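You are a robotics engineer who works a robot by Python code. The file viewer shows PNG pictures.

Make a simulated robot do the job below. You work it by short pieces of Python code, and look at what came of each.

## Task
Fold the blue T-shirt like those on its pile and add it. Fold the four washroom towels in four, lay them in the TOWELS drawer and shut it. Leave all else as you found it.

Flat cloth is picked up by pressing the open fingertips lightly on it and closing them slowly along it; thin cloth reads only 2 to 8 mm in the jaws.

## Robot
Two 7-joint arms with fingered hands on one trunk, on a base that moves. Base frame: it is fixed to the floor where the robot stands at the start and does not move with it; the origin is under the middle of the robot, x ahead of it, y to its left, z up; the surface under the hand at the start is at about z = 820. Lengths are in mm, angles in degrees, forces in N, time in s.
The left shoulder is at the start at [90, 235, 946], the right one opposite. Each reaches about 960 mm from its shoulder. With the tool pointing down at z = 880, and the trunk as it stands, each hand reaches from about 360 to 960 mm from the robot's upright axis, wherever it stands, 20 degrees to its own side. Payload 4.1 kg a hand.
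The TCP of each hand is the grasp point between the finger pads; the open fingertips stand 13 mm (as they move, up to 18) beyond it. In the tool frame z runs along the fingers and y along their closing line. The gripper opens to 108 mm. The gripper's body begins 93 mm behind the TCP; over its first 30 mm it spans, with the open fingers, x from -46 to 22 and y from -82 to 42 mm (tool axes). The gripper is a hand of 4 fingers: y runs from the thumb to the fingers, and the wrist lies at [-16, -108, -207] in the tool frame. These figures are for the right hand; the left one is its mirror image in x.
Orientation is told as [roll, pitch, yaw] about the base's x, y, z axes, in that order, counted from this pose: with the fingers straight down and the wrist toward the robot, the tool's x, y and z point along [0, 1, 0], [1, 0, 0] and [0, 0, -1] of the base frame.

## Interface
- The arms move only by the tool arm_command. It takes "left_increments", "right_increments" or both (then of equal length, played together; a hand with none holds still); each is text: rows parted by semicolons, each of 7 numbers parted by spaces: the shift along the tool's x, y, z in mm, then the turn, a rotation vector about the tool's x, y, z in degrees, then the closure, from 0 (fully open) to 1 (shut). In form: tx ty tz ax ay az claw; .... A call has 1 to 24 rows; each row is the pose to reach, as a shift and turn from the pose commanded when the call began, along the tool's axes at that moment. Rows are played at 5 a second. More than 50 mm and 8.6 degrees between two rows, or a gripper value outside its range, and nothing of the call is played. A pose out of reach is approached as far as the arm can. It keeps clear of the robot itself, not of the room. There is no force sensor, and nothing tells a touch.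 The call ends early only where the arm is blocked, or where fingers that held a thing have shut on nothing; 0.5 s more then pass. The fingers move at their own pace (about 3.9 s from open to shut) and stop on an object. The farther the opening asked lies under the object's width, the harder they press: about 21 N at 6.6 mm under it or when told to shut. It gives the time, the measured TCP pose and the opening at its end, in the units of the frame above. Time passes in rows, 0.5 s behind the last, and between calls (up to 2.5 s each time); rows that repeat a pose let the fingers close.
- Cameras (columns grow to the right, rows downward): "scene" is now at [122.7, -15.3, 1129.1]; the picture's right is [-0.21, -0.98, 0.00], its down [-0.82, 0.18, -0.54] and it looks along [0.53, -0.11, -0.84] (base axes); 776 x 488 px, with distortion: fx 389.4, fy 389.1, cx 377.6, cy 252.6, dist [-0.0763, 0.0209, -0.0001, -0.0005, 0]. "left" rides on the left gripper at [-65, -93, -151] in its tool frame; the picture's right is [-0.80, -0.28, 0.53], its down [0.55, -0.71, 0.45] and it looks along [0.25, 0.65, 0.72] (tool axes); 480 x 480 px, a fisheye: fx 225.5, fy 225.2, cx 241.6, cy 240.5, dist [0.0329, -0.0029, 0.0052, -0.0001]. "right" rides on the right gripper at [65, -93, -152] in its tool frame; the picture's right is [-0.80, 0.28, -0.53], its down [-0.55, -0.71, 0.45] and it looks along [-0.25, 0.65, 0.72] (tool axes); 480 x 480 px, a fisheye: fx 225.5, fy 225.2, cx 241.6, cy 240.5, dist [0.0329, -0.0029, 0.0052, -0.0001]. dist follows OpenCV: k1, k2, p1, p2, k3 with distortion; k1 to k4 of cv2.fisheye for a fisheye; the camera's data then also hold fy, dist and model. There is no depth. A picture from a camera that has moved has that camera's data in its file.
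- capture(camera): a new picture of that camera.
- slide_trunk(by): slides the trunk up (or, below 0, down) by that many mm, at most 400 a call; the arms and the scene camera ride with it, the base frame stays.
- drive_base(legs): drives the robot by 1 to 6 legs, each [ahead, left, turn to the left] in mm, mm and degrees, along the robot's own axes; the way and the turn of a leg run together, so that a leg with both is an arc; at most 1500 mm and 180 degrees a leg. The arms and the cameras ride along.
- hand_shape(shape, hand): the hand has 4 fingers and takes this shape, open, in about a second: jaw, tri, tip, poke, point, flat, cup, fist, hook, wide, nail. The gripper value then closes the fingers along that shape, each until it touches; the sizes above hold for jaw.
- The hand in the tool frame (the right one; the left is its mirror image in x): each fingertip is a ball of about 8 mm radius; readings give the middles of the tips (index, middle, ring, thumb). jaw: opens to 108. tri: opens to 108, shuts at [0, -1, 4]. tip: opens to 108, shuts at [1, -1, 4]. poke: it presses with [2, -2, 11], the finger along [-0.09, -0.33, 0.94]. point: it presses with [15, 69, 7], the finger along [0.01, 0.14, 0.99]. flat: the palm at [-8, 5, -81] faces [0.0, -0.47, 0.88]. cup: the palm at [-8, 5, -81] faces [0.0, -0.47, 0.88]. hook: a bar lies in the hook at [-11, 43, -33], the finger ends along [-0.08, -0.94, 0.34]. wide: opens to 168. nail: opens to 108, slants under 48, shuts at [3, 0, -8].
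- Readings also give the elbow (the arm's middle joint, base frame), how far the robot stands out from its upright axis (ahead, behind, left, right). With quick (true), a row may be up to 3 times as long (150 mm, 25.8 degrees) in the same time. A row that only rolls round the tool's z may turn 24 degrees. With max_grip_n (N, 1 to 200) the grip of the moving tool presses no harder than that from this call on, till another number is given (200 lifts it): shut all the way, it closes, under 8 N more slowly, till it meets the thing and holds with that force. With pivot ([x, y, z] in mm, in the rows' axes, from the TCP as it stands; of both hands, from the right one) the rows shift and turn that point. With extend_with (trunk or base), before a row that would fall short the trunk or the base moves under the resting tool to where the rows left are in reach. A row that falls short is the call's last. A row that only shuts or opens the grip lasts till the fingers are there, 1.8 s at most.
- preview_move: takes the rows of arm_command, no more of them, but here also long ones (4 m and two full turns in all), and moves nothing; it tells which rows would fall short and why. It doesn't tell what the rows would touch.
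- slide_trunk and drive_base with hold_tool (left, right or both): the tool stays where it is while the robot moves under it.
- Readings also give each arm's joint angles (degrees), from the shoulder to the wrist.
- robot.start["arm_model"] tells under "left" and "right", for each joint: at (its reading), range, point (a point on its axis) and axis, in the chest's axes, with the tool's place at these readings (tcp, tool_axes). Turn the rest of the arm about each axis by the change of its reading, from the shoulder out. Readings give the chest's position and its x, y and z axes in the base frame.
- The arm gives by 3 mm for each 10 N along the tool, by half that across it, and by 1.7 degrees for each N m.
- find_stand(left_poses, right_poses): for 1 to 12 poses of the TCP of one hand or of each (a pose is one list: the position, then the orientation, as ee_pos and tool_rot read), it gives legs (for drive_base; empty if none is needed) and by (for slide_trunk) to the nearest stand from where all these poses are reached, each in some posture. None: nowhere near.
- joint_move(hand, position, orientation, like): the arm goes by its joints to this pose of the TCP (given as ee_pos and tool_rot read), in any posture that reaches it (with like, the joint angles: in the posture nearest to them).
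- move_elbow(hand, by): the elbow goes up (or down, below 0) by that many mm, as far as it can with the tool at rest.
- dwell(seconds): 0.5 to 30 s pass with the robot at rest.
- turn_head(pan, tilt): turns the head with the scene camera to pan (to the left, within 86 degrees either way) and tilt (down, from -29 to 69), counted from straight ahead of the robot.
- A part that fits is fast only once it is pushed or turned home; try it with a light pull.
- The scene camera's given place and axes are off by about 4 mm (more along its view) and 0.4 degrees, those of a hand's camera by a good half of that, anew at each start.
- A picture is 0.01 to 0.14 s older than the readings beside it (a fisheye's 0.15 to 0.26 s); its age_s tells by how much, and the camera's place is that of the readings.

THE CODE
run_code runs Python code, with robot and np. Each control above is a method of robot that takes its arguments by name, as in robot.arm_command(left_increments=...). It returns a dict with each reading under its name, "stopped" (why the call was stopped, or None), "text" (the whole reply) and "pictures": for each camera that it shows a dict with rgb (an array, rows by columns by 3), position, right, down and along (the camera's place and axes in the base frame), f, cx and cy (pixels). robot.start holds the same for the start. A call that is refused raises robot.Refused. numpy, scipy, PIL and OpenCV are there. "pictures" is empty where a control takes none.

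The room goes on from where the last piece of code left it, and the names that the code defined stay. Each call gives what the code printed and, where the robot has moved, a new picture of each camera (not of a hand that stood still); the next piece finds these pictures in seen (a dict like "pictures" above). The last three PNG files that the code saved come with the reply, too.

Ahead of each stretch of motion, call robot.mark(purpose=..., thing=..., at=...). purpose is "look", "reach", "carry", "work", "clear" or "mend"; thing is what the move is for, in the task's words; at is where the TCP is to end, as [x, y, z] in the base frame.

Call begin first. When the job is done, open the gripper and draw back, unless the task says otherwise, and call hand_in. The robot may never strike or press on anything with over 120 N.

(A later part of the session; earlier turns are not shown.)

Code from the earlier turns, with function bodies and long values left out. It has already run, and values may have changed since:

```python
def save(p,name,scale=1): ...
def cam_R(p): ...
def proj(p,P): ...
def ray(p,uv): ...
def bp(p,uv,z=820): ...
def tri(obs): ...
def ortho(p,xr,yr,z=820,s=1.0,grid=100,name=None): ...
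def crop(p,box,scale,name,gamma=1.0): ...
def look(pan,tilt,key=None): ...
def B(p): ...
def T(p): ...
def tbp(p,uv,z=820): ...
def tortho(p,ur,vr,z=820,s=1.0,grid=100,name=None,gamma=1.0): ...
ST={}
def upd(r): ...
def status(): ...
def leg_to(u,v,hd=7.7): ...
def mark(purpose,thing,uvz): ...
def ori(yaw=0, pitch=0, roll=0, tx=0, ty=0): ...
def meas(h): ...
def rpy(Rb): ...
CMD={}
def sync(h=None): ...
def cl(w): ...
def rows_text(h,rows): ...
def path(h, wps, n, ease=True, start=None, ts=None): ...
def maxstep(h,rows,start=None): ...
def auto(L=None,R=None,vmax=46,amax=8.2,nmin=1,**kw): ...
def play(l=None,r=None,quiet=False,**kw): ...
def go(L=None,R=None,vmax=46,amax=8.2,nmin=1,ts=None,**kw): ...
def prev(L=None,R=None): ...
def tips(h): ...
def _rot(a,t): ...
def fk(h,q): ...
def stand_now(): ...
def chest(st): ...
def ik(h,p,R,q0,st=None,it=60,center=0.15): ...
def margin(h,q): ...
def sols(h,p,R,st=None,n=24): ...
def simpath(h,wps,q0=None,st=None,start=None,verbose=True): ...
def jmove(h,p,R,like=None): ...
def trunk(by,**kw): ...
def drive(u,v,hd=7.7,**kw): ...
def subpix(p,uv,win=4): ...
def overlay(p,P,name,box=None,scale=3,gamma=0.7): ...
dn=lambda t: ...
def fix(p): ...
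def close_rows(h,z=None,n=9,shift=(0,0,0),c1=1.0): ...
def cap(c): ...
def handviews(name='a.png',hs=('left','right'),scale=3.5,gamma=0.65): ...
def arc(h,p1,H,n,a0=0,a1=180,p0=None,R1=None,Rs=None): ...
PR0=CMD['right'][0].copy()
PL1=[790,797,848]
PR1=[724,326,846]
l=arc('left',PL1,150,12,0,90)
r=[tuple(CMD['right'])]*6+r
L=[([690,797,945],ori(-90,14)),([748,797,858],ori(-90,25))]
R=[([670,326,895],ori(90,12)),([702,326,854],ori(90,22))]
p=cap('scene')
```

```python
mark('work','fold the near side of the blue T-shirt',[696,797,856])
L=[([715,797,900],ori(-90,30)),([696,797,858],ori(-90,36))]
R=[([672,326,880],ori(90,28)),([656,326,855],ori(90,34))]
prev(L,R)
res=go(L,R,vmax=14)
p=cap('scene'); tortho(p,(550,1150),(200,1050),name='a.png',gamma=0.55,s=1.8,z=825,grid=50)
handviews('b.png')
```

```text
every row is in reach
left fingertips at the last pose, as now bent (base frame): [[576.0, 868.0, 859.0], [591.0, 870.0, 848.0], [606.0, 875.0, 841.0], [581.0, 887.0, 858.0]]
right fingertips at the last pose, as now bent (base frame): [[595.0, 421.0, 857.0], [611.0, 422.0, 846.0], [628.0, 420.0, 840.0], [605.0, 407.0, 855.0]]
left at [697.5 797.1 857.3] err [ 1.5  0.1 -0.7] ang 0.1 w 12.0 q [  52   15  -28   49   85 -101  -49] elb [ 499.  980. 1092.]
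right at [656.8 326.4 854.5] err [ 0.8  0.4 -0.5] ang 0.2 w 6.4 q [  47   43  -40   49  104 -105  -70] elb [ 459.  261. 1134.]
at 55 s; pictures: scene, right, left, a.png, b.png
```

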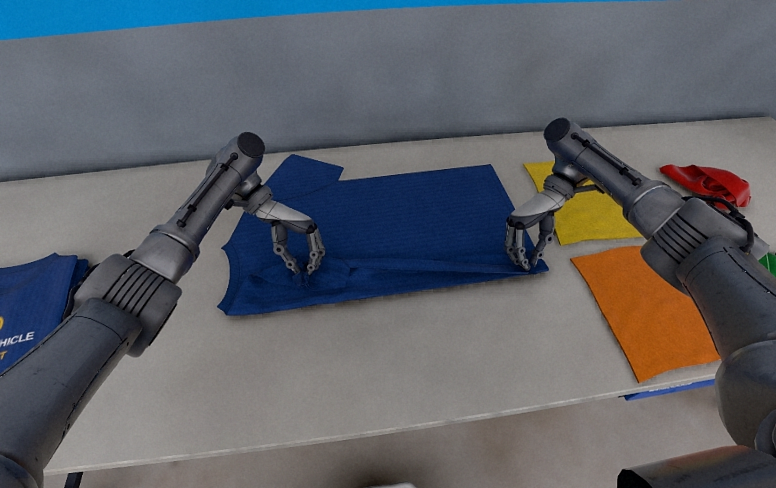

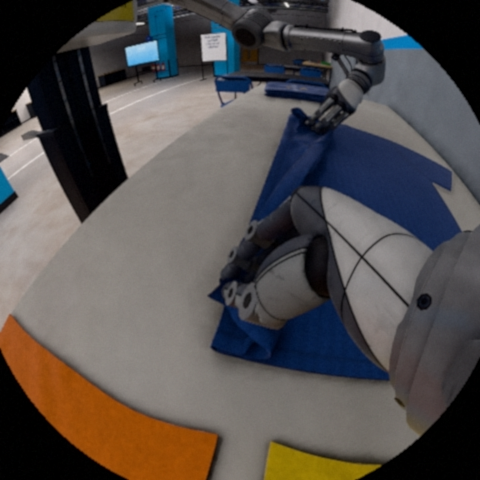

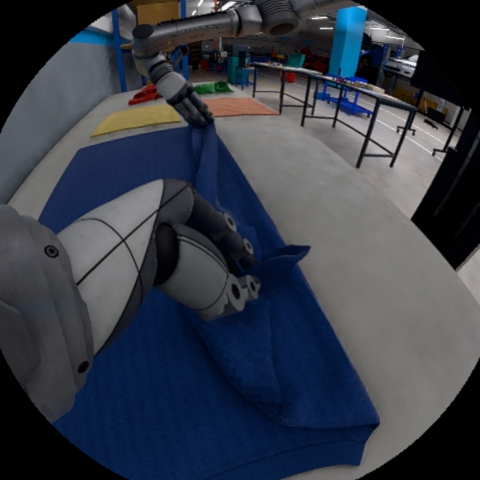

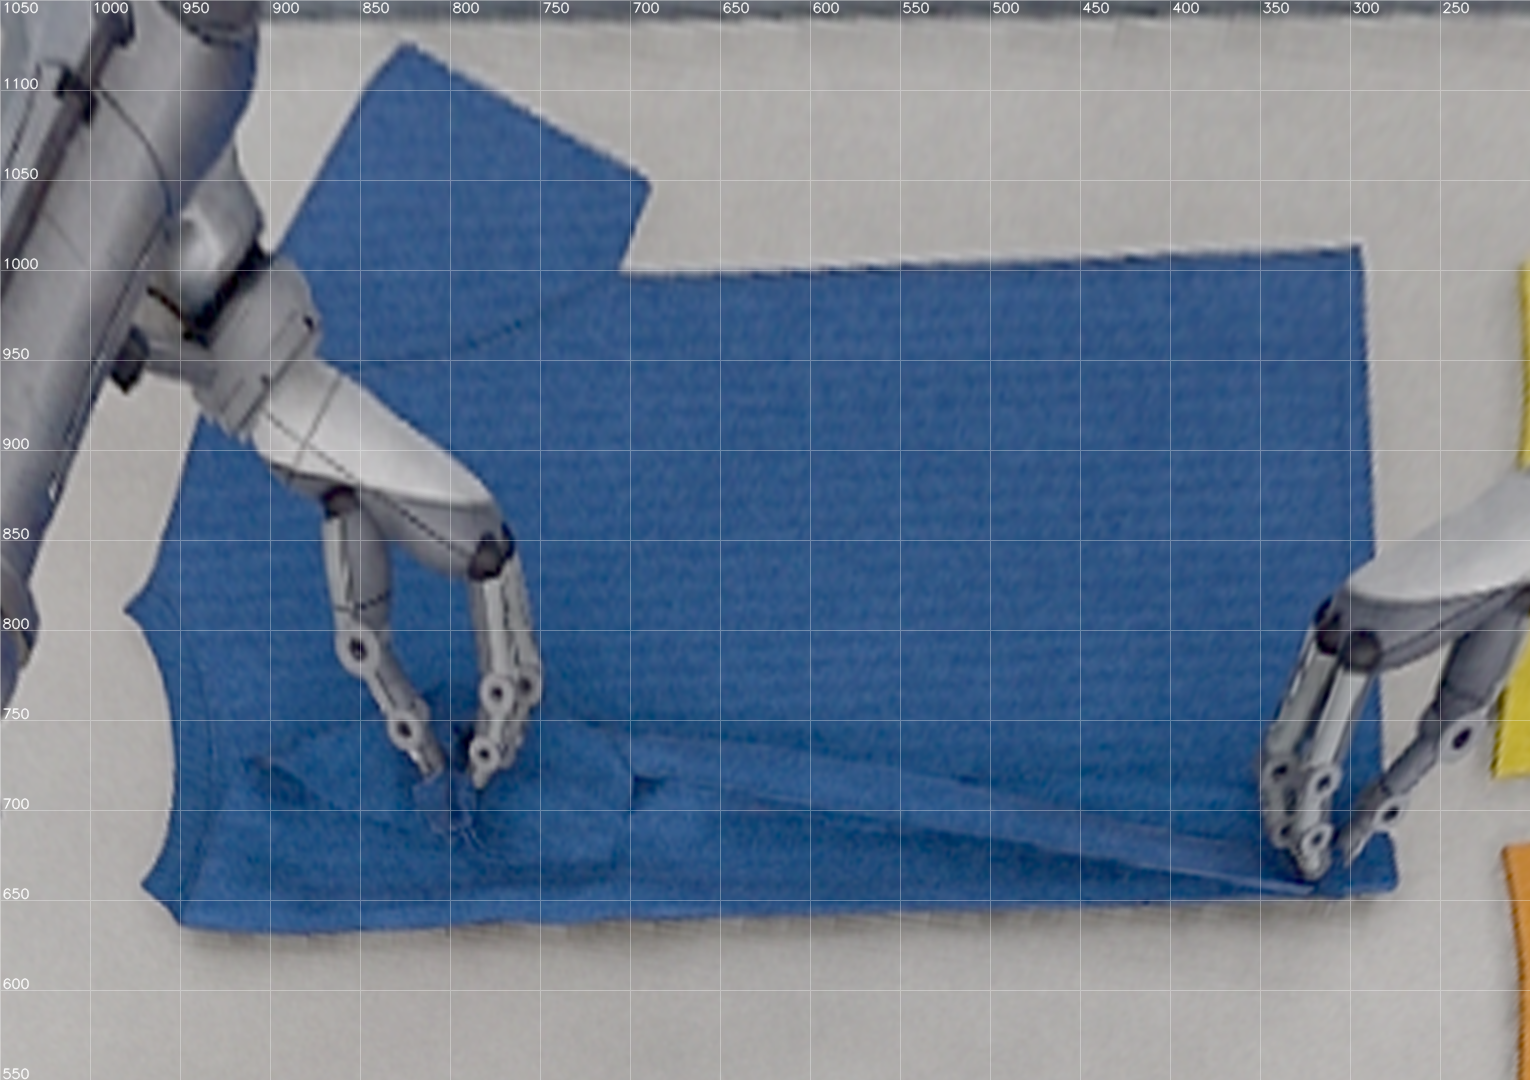

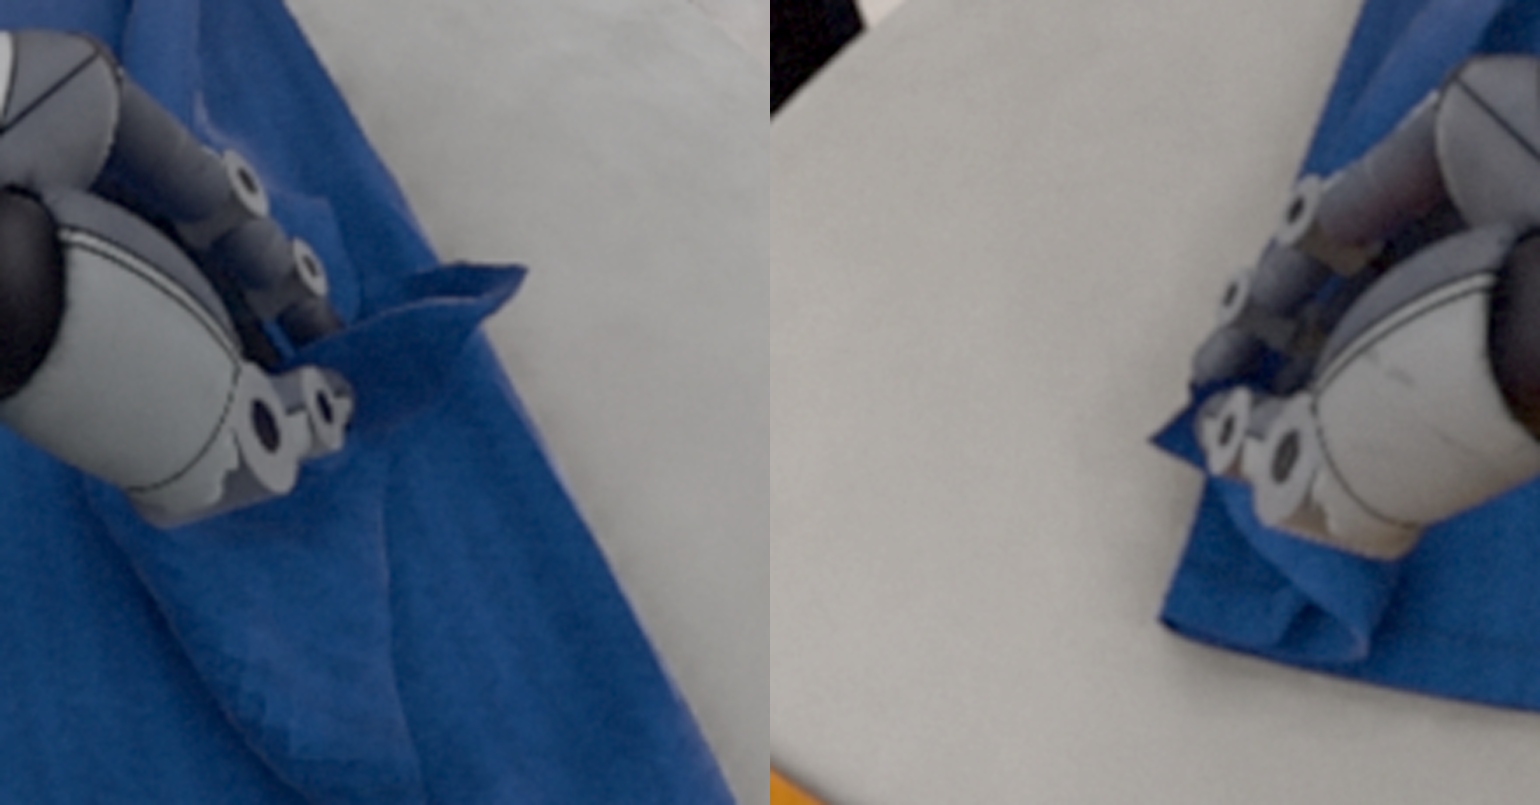

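```python
mark('mend','near side fold of the blue T-shirt',[545,797,950])
L=[([620,797,965],ori(-90,34)),([540,797,985],ori(-90,30)),([535,797,945],ori(-90,30))]
R=[([620,326,900],ori(90,32)),([585,326,908],ori(90,30)),([580,326,882],ori(90,30))]
prev(L,R)
res=go(L,R,vmax=24,ts=[0.45,0.78,1])
p=cap('scene'); tortho(p,(450,1150),(200,1050),name='a.png',gamma=0.55,s=1.6,z=822,grid=50)
handviews('b.png')
```

```text
every row is in reach
left fingertips at the last pose, as now bent (base frame): [[417.0, 847.0, 945.0], [432.0, 849.0, 936.0], [448.0, 855.0, 931.0], [421.0, 865.0, 945.0]]
right fingertips at the last pose, as now bent (base frame): [[519.0, 411.0, 883.0], [537.0, 412.0, 873.0], [554.0, 410.0, 868.0], [530.0, 397.0, 882.0]]
left at [535.1 796.7 944.9] err [ 0.1 -0.3 -0.1] ang 0.2 w 12.0 q [ 31  34 -31 113  93 -94 -16] elb [ 392. 1122. 1039.]
right at [579.6 327.  882.2] err [-0.4  1.   0.2] ang 0.2 w 6.4 q [ 32  58 -36  83 111 -96 -58] elb [ 364.  170. 1140.]
at 59 s; pictures: scene, right, left, a.png, b.png
```

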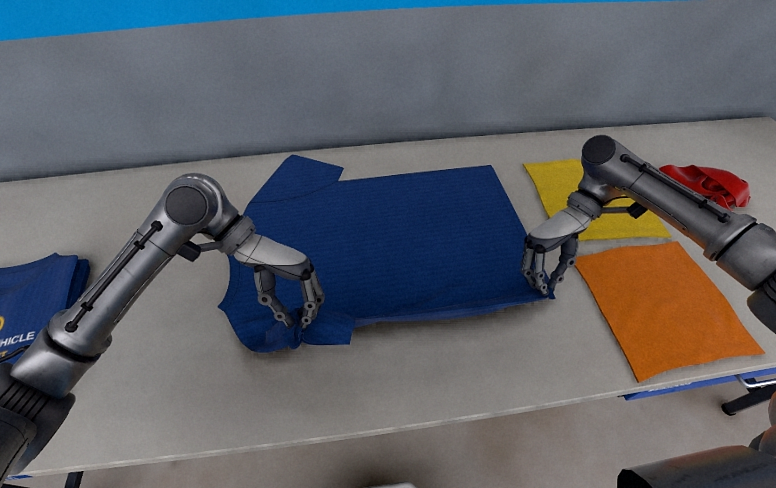

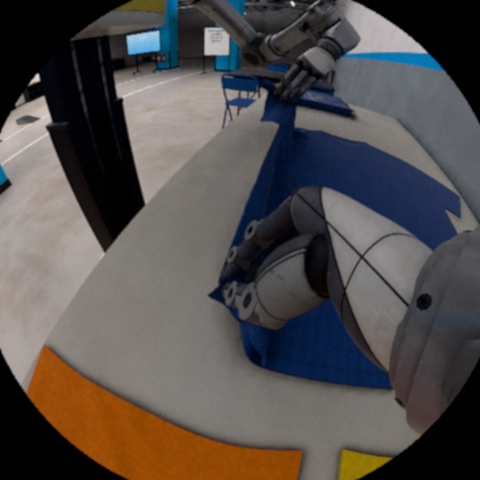

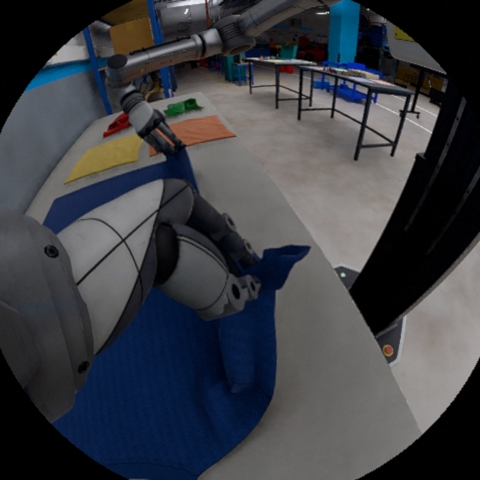

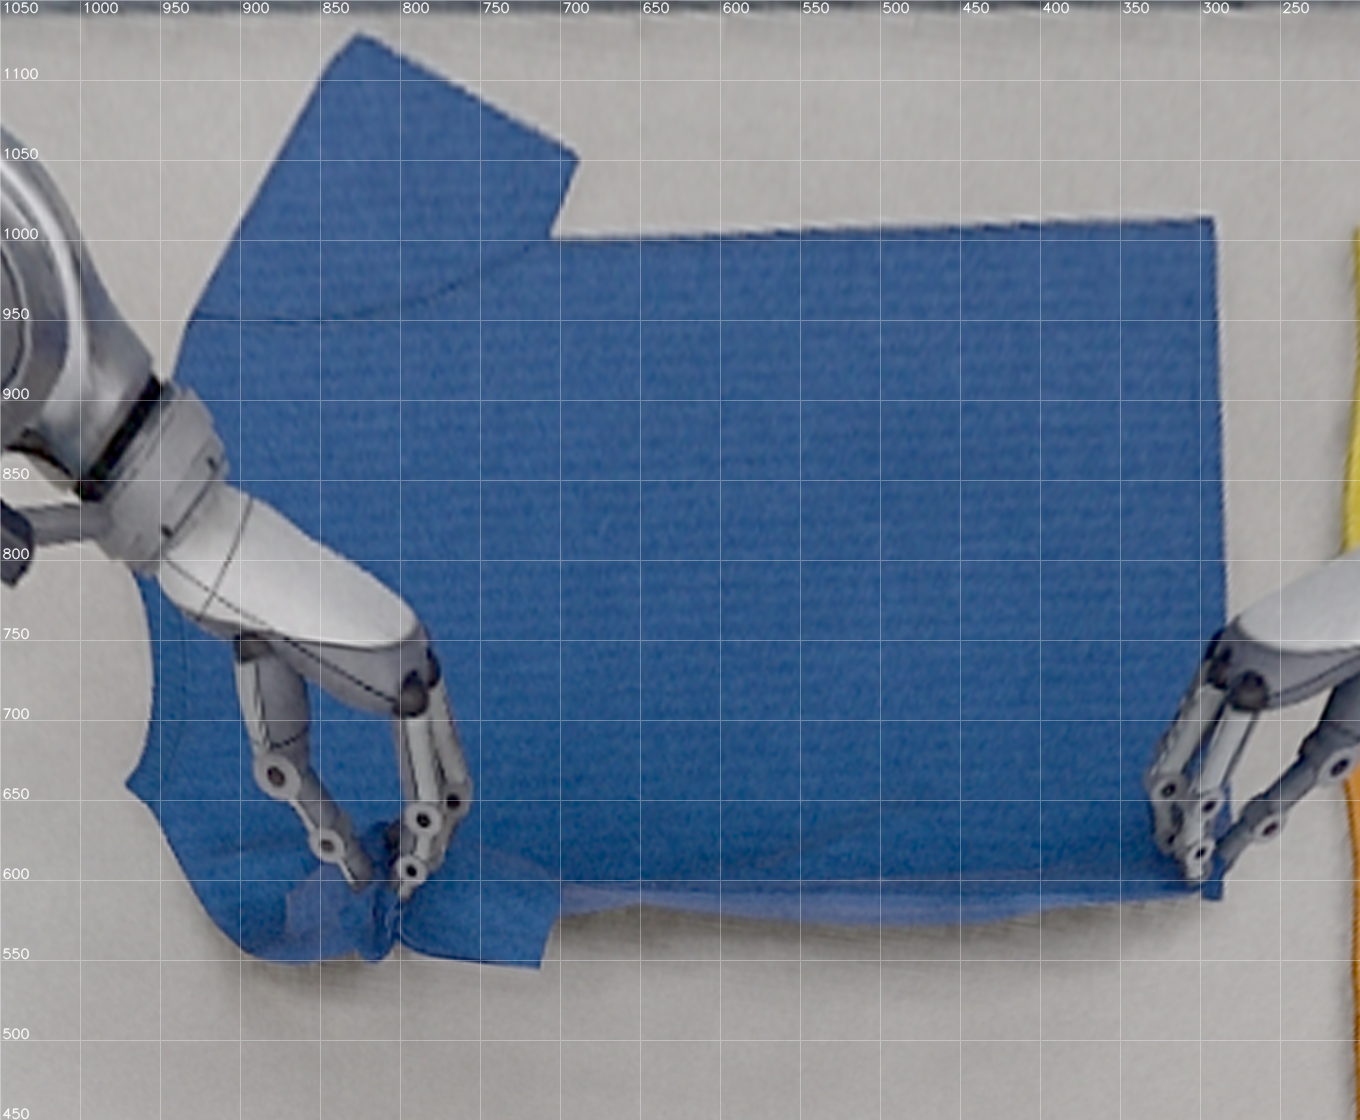

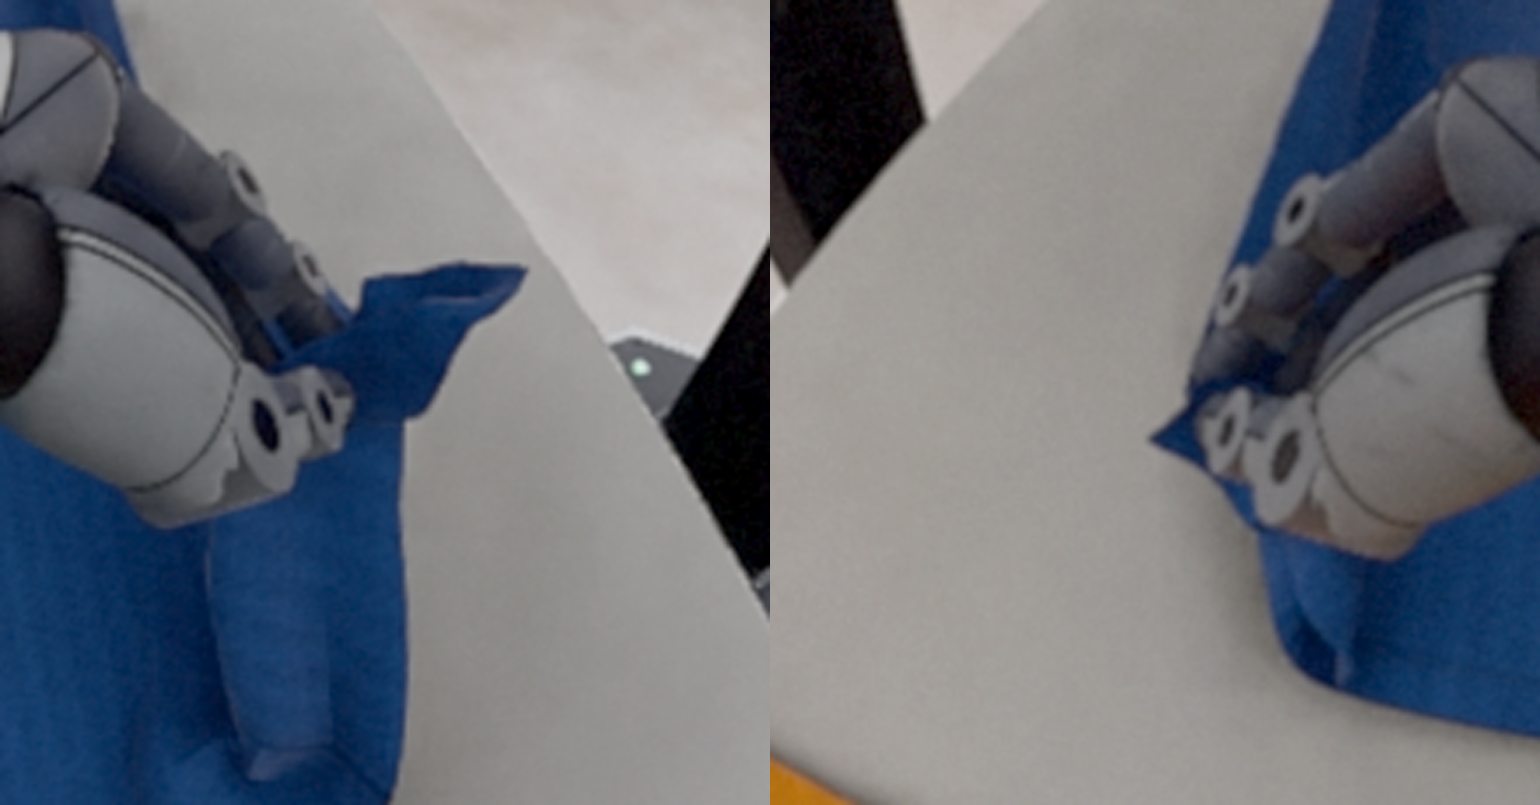

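```python
mark('work','fold the near side of the blue T-shirt',[704,797,862])
L=[([610,797,955],ori(-90,34)),([680,797,915],ori(-90,39)),([704,797,864],ori(-90,42))]
R=[([622,326,888],ori(90,33)),([650,326,876],ori(90,37)),([660,326,858],ori(90,40))]
prev(L,R)
res=go(L,R,vmax=20,ts=[0.35,0.75,1])
p=cap('scene'); tortho(p,(450,1150),(200,1050),name='a.png',gamma=0.55,s=1.6,z=824,grid=50)
handviews('b.png')
```

```text
left hand would fall short: row 3 (row 3: the arm is stretched; short by 7.0 mm and 0.0 degrees; the last pose is in reach with the trunk moved by -50.0 mm; with extend_with the robot looks for a place from which the rows are in reach)
left fingertips at the last pose, as now bent (base frame): [[584.0, 869.0, 866.0], [598.0, 871.0, 854.0], [612.0, 877.0, 845.0], [589.0, 888.0, 865.0]]
right fingertips at the last pose, as now bent (base frame): [[599.0, 421.0, 861.0], [614.0, 422.0, 848.0], [630.0, 421.0, 841.0], [609.0, 408.0, 858.0]]
left at [706.1 796.7 869.1] err [ 2.1 -0.3  5.1] ang 0.2 w 10.0 q [  64   10  -34   20   92 -102  -61] elb [ 537.  919. 1159.]
right at [662.4 325.1 857.8] err [ 2.4 -0.9 -0.2] ang 0.2 w 6.4 q [  55   32  -34   22   91 -113  -80] elb [ 509.  333. 1150.]
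at 63 s; pictures: scene, right, left, a.png, b.png
```

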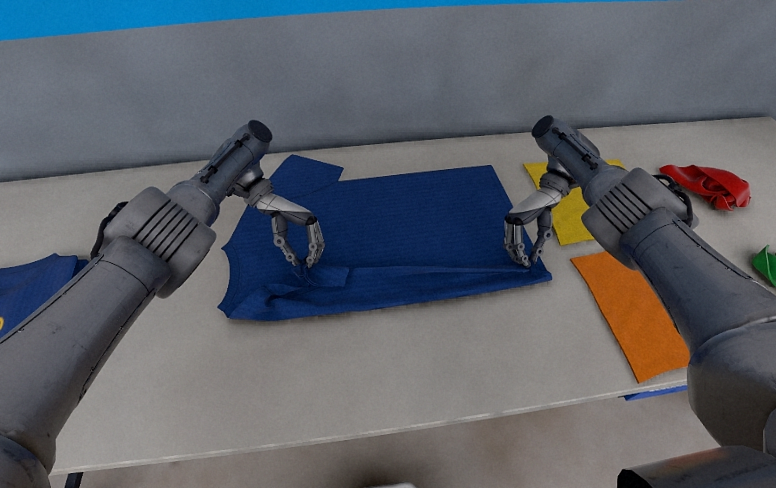

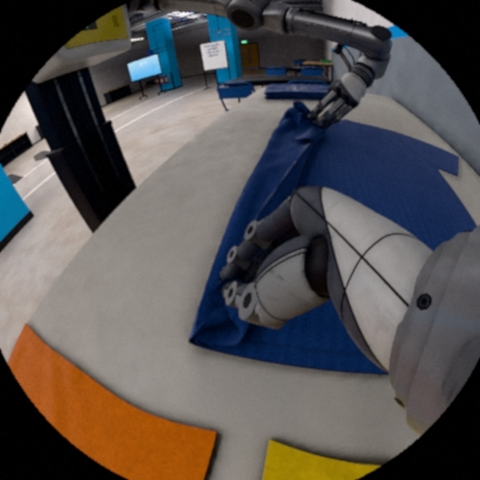

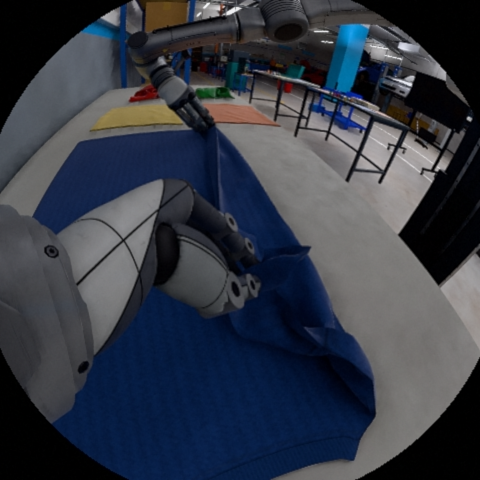

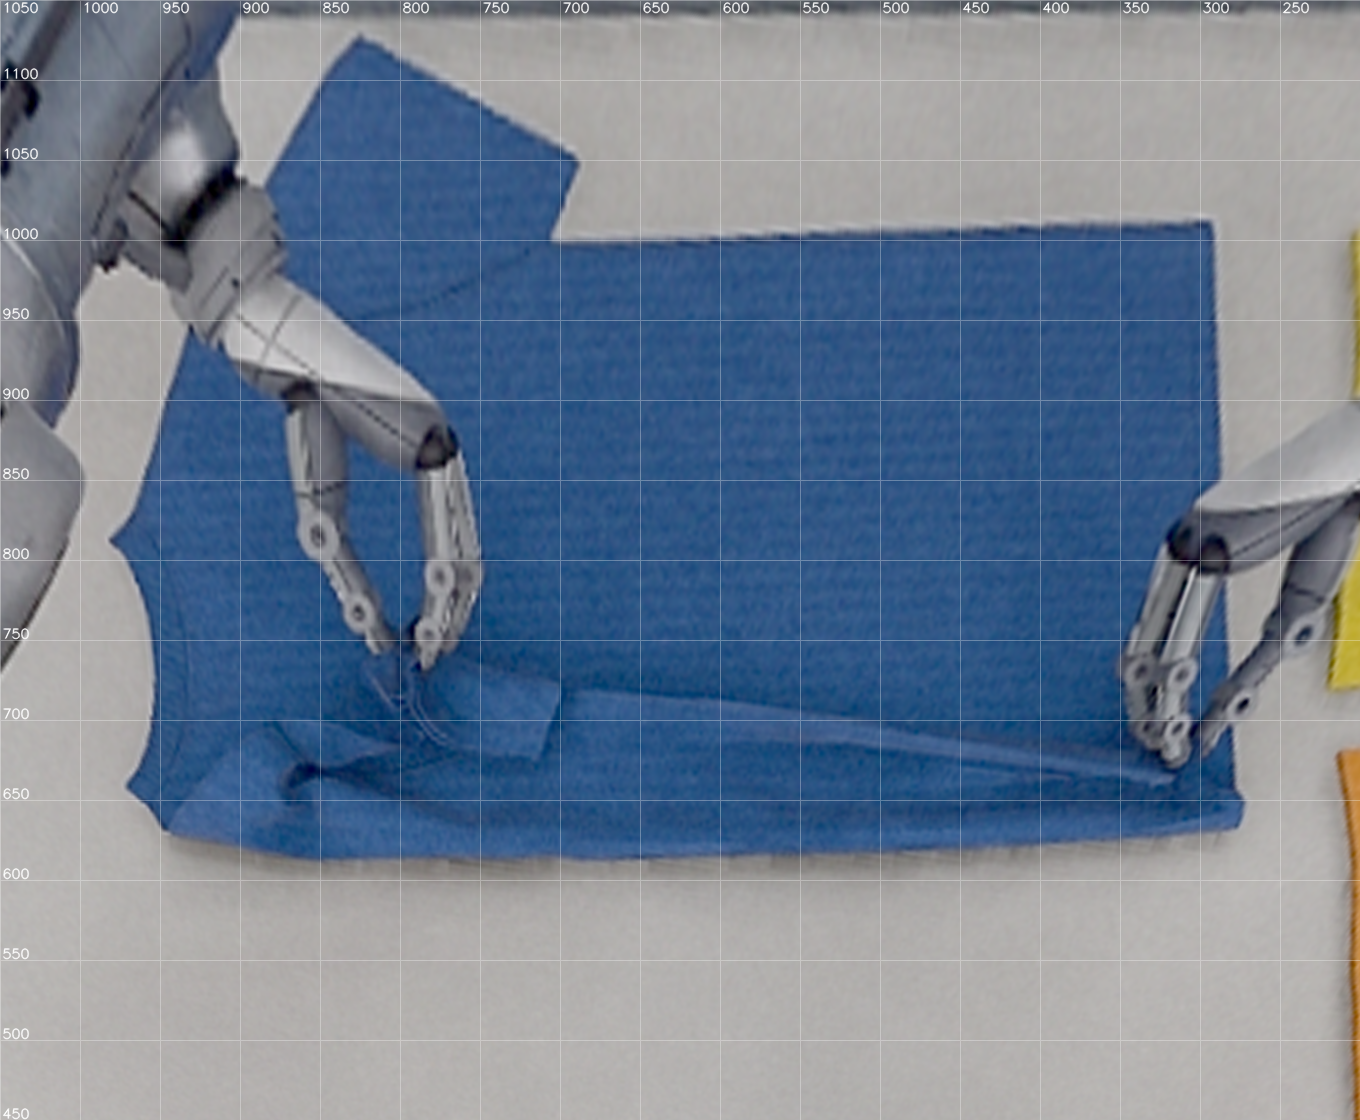

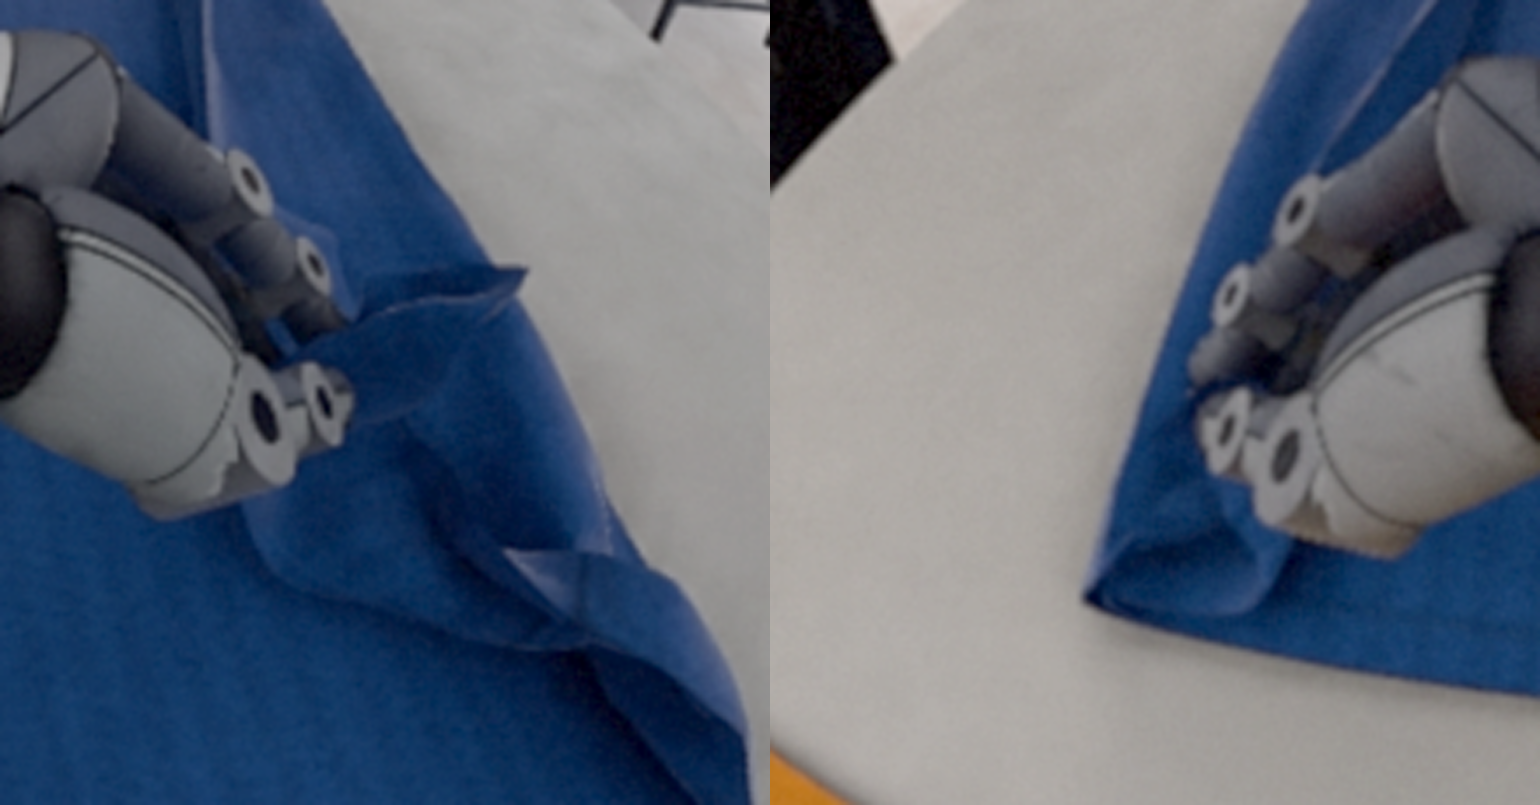

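```python
st=(260,585,0,1299)
sync()
for h,w in(('left',[([706,797,869],ori(-90,42)),([745,797,880],ori(-90,68))]),('right',[([662,326,858],ori(90,40)),([680,326,872],ori(90,66))])):
    q,e,a,_=ik(h,w[0][0],w[0][1],ST[h+'_joint angles'],st); simpath(h,w,q0=q,st=st)
mark('work','fold the near side of the blue T-shirt',[706,797,869])
r=drive(260,585,hold_tool='both'); status()
p=cap('scene'); tortho(p,(450,1150),(200,1050),name='a.png',gamma=0.55,s=1.6,z=824,grid=50)
```

```text
left [706 797 869] [  62   13 -125    2  164 -113  -82] err 106 marg 0 elb [ 678.  828. 1113.]
   left [745 797 880] [  62   12 -107    2  164 -115  -65] err 86 marg 0 elb [ 678.  814. 1113.]
   right [662 326 858] [ 33  56 -51  98 115 -82 -43] err 0 marg 32 elb [ 530.   59. 1131.]
   right [680 326 872] [  43   45  -59   69  130 -103  -40] err 0 marg 12 elb [ 596.  126. 1116.]
left uvz [706.2 796.6 869. ] rot [-41.7, 0.2, -82.2] w 8.4 q [  64.   10.  -34.   20.   91. -102.  -61.] elb [ 537.  920. 1159.]
right uvz [661.7 325.3 857.3] rot [40.0, 0.1, 97.8] w 6.4 q [  55.   32.  -34.   23.   91. -114.  -80.] elb [ 509.  332. 1149.]
base uv [ 98. 703.] hd 8.1 chest z 1299.7 t 64.0 stopped None
at 64 s; pictures: scene, a.png
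```

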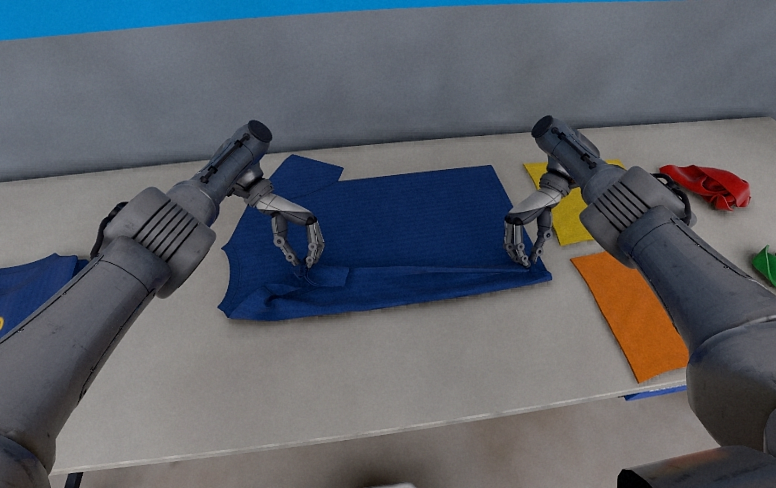

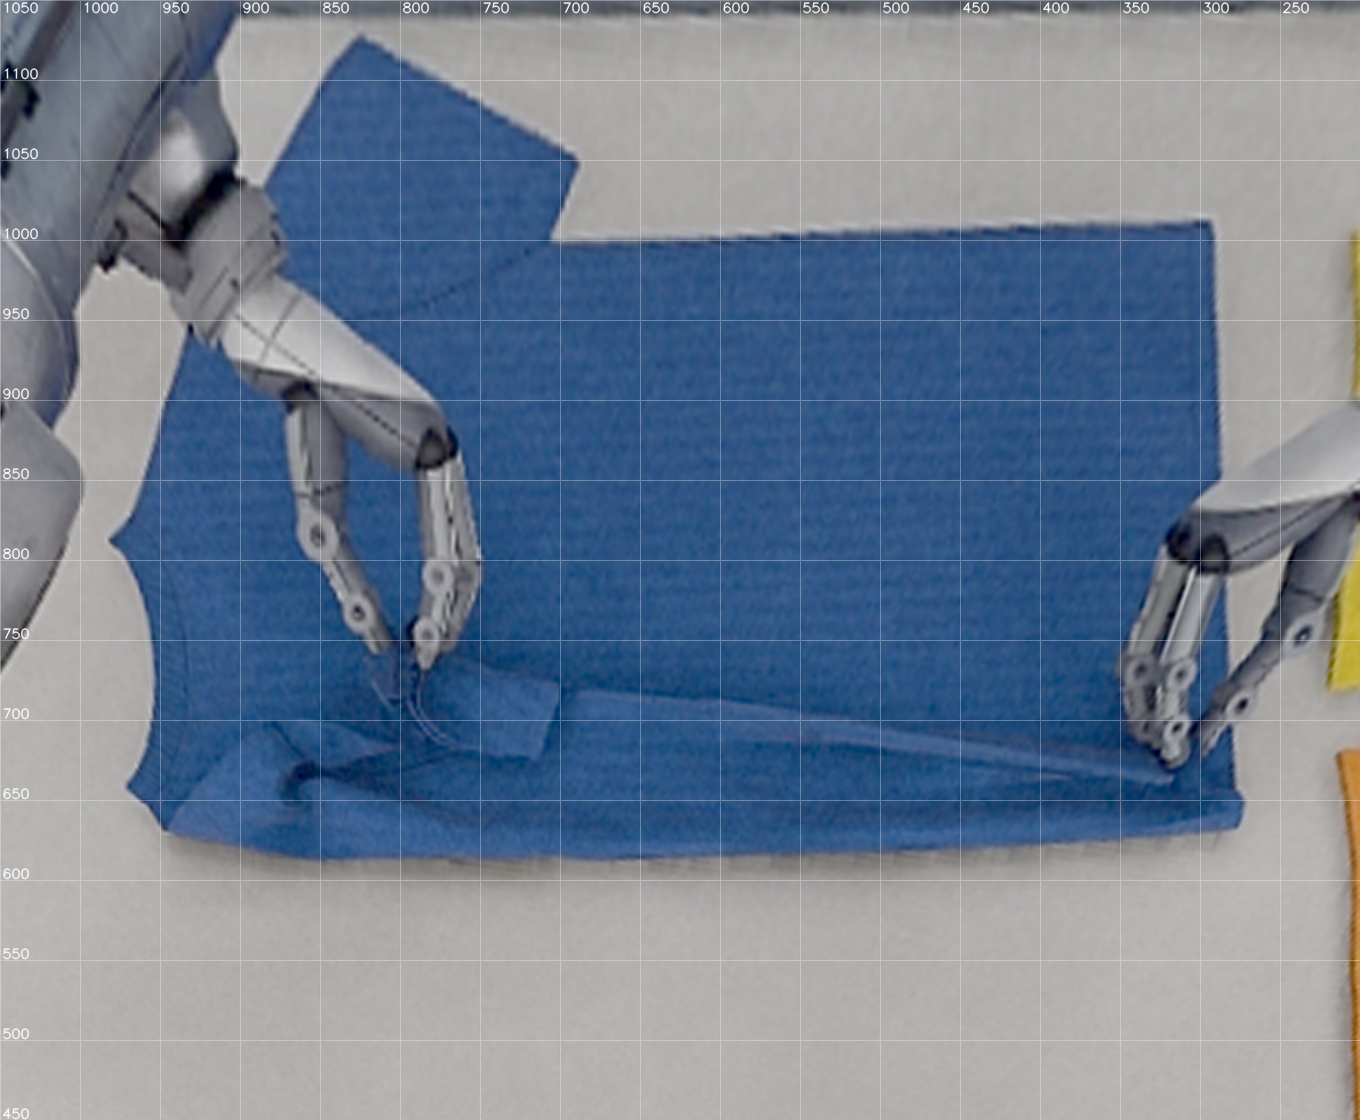

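```python
print(r['text'])
```

```text
time_s: 64.0
left_ee_pos: [593.1, 884.0, 869.0]
left_tool_rot: [-41.7, 0.2, -82.2]
left_grip_width: 8.4
left_shape: jaw
left_fingertips: [[-8.8, 14.1, 4.0], [9.3, 14.0, 3.9], [26.5, 9.2, 0.5], [-1.4, -2.8, 1.0]]
left_joint angles: [64.4, 9.9, -34.0, 20.1, 91.4, -102.4, -60.8]
left_elbow: [409.0, 984.0, 1159.0]
right_ee_pos: [612.2, 411.0, 857.3]
right_tool_rot: [40.0, 0.1, 97.8]
right_grip_width: 6.4
right_shape: jaw
right_fingertips: [[9.5, 10.7, 3.6], [-10.4, 9.4, 4.0], [-27.4, 5.8, 0.5], [2.5, -4.1, -0.3]]
right_joint angles: [55.0, 32.5, -34.0, 22.7, 91.0, -113.5, -80.0]
right_elbow: [460.0, 397.0, 1149.0]
trunk travel left (down, up): [-807.0, 133.0]
robot x, y, heading: [2.5, 710.1, 8.1]
stands out: [810.0, 290.0, 310.0, 540.0]
chest position: [9.3, 709.8, 1299.7]
chest axes: [[0.9901, 0.1401, -0.0053], [-0.1401, 0.9901, 0.0011], [0.0054, -0.0003, 1.0]]
head pan, tilt: [-7.9, 52.1]
cut short: leg 1
at 64 s; pictures: none, as the robot has not moved
```

```python
L=[([742,795,862],ori(-90,26))]
R=[([668,324,854],ori(90,28))]
mark('work','fold the near side of the blue T-shirt',[742,795,862])
res=go(L,R,vmax=12,amax=4)
p=cap('scene'); tortho(p,(550,900),(250,1000),name='a.png',gamma=0.5,s=2,z=824,grid=50)
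handviews('b.png')
```

```text
left at [737.  795.4 864.3] err [-5.   0.4  2.3] ang 0.0 w 8.4 q [ 54  18 -34  50  87 -93 -54] elb [ 510.  988. 1111.]
right at [664.6 325.2 855.7] err [-3.4  1.2  1.7] ang 0.2 w 6.4 q [  42   44  -33   57   99 -103  -69] elb [ 440.  246. 1124.]
at 66 s; pictures: scene, right, left, a.png, b.png
```

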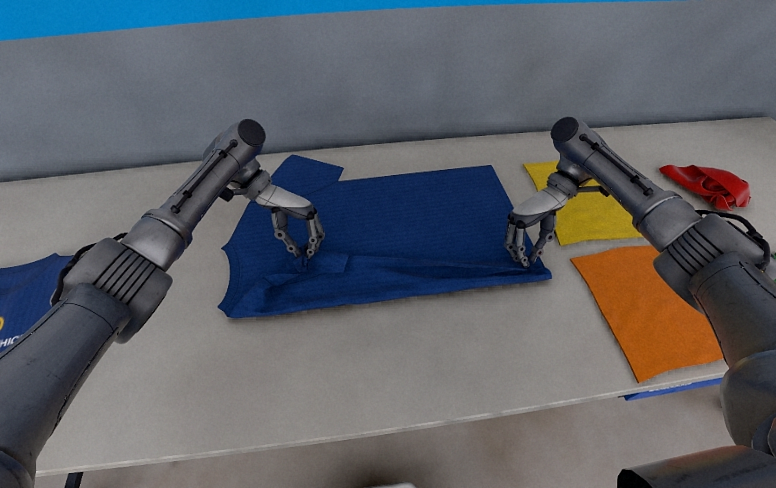

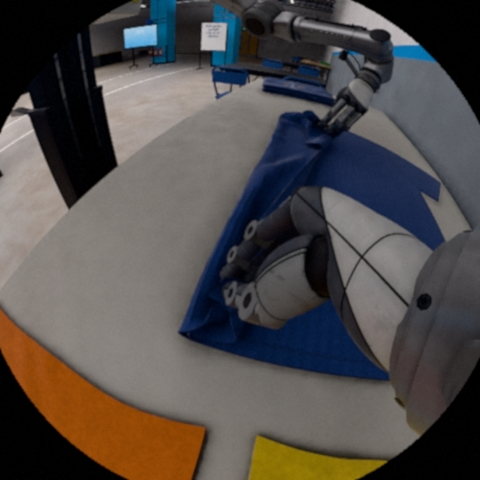

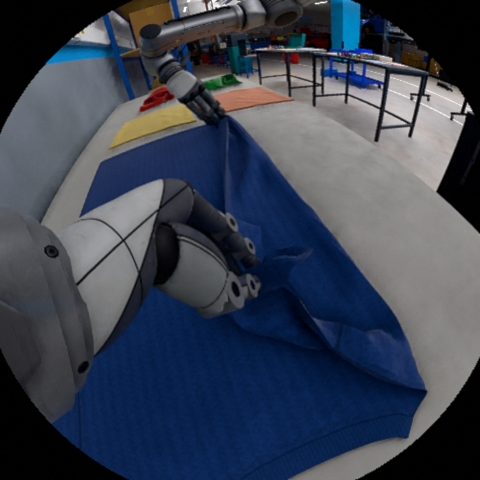

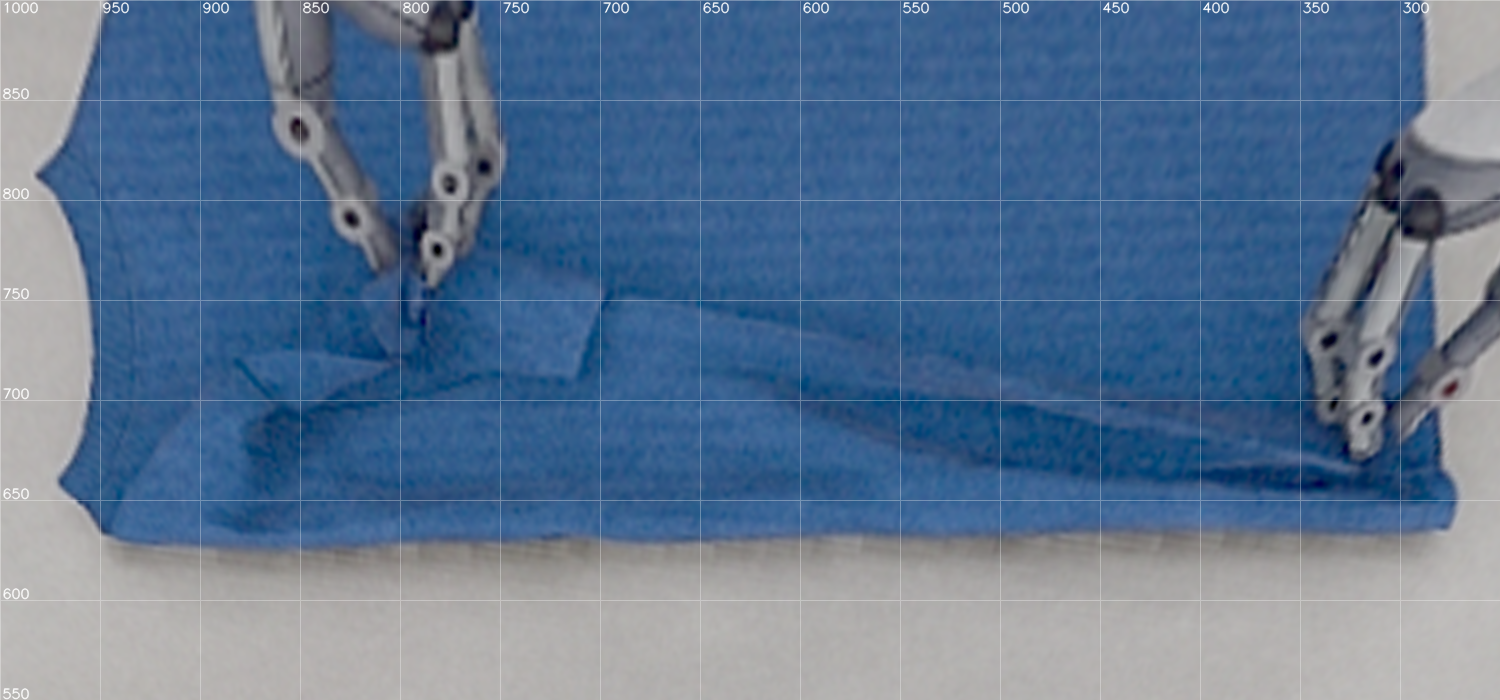

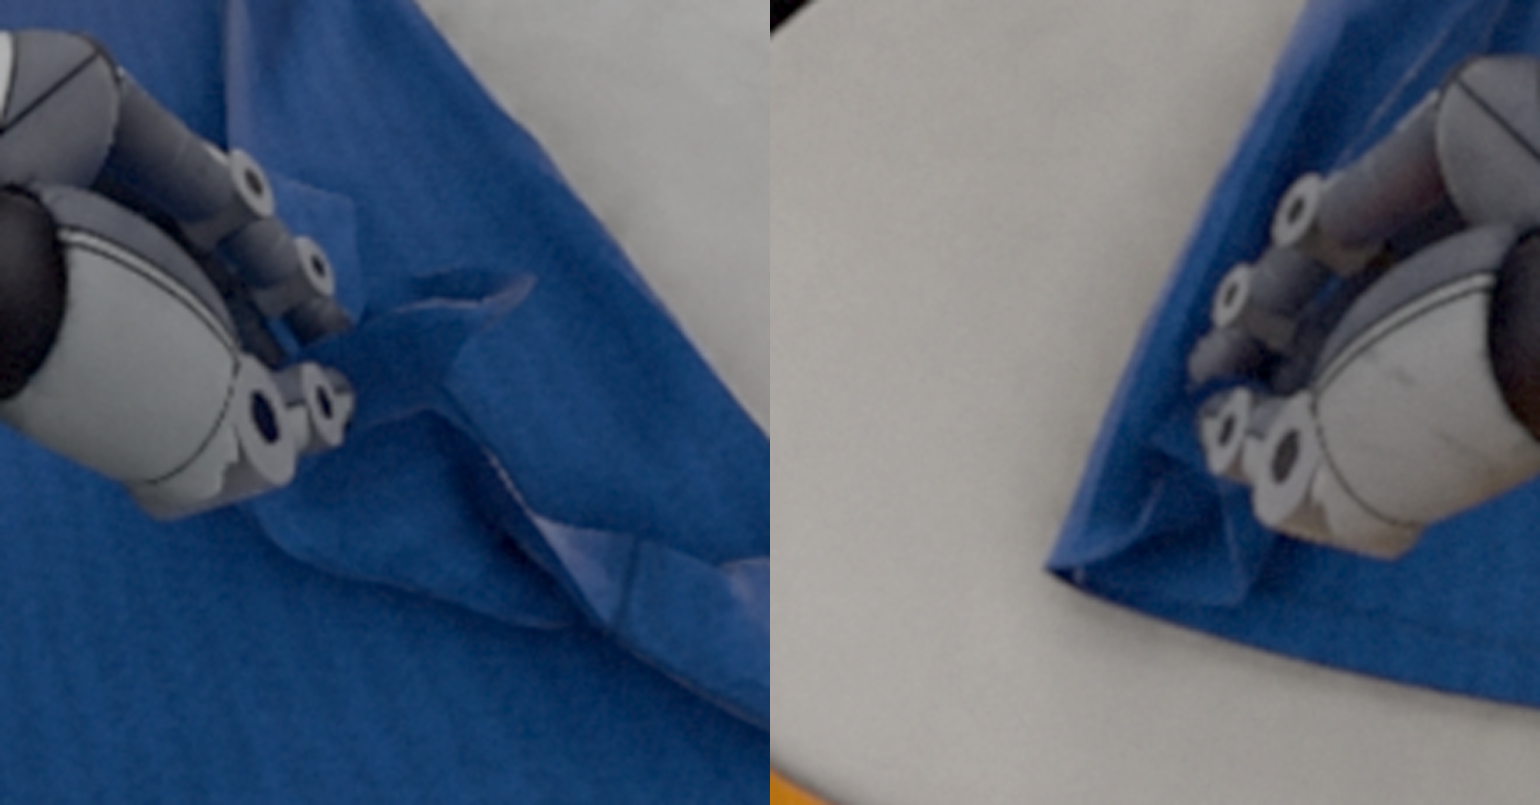

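```python
sync()
mark('clear','blue T-shirt',[760,800,960])
W=cl(50)
l=[(CMD['left'][0]+[0,0,2*i],CMD['left'][1],W) for i in range(4)]
r=[(CMD['right'][0]+[0,0,2*i],CMD['right'][1],W) for i in range(4)]
l+=path('left',[([765,810,900],ori(-85,15),W),([770,900,1010],ori(-45,0),W)],8,start=l[-1])
r+=path('right',[([695,320,900],ori(85,15),W),([730,250,1010],ori(45,0),W)],8,start=r[-1])
print(maxstep('left',l),maxstep('right',r))
res=play(l,r)
p=cap('scene'); tortho(p,(550,900),(250,1000),name='a.png',gamma=0.5,s=2,z=824,grid=50)
```

```text
(np.float64(29.807974854536713), np.float64(8.545592316345918)) (np.float64(29.146776558767897), np.float64(8.836234790077084))
Traceback (most recent call last):
  File "code27", line 10, in <module>
    res=play(l,r)
  File "code7", line 55, in play
    res=upd(robot.arm_command(**a,**kw))
            ~~~~~~~~~~~~~~~~~^^^^^^^^^^
Refused: row 8 steps farther than a row can; nothing moved
at 66 s; pictures: scene
```

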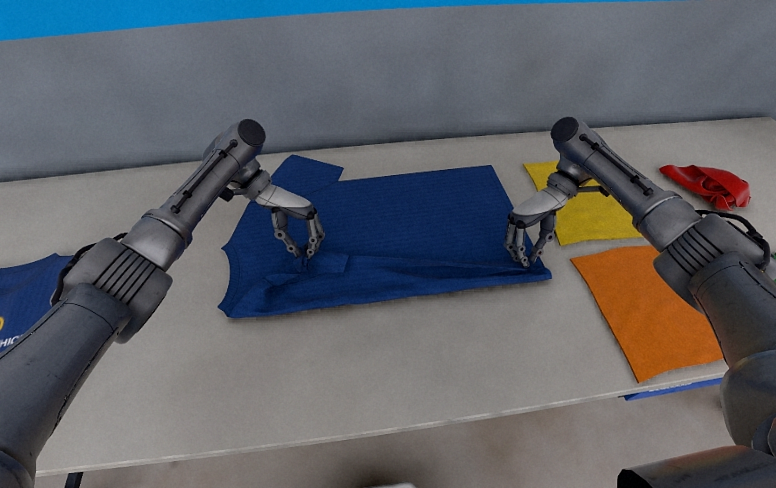

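```python
l=[(CMD['left'][0]+[0,0,2*i],CMD['left'][1],W) for i in range(4)]
r=[(CMD['right'][0]+[0,0,2*i],CMD['right'][1],W) for i in range(4)]
l+=path('left',[([765,810,900],ori(-85,15),W),([770,900,1010],ori(-45,0),W)],10,start=l[-1])
r+=path('right',[([695,320,900],ori(85,15),W),([730,250,1010],ori(45,0),W)],10,start=r[-1])
res=play(l,r)
p=cap('scene'); tortho(p,(550,900),(250,1000),name='a.png',gamma=0.5,s=2,z=824,grid=50)
```

```text
left at [ 770.4  900.3 1009.4] err [ 0.4  0.3 -0.6] ang 0.1 w 50.0 q [ 38  37 -24 106  56 -81   0] elb [ 423. 1138. 1081.]
right at [ 730.   250.2 1010.5] err [0.  0.2 0.5] ang 0.5 w 48.4 q [ 26  66 -16  97  86 -68 -26] elb [ 320.  131. 1177.]
at 71 s; pictures: scene, right, left, a.png
```

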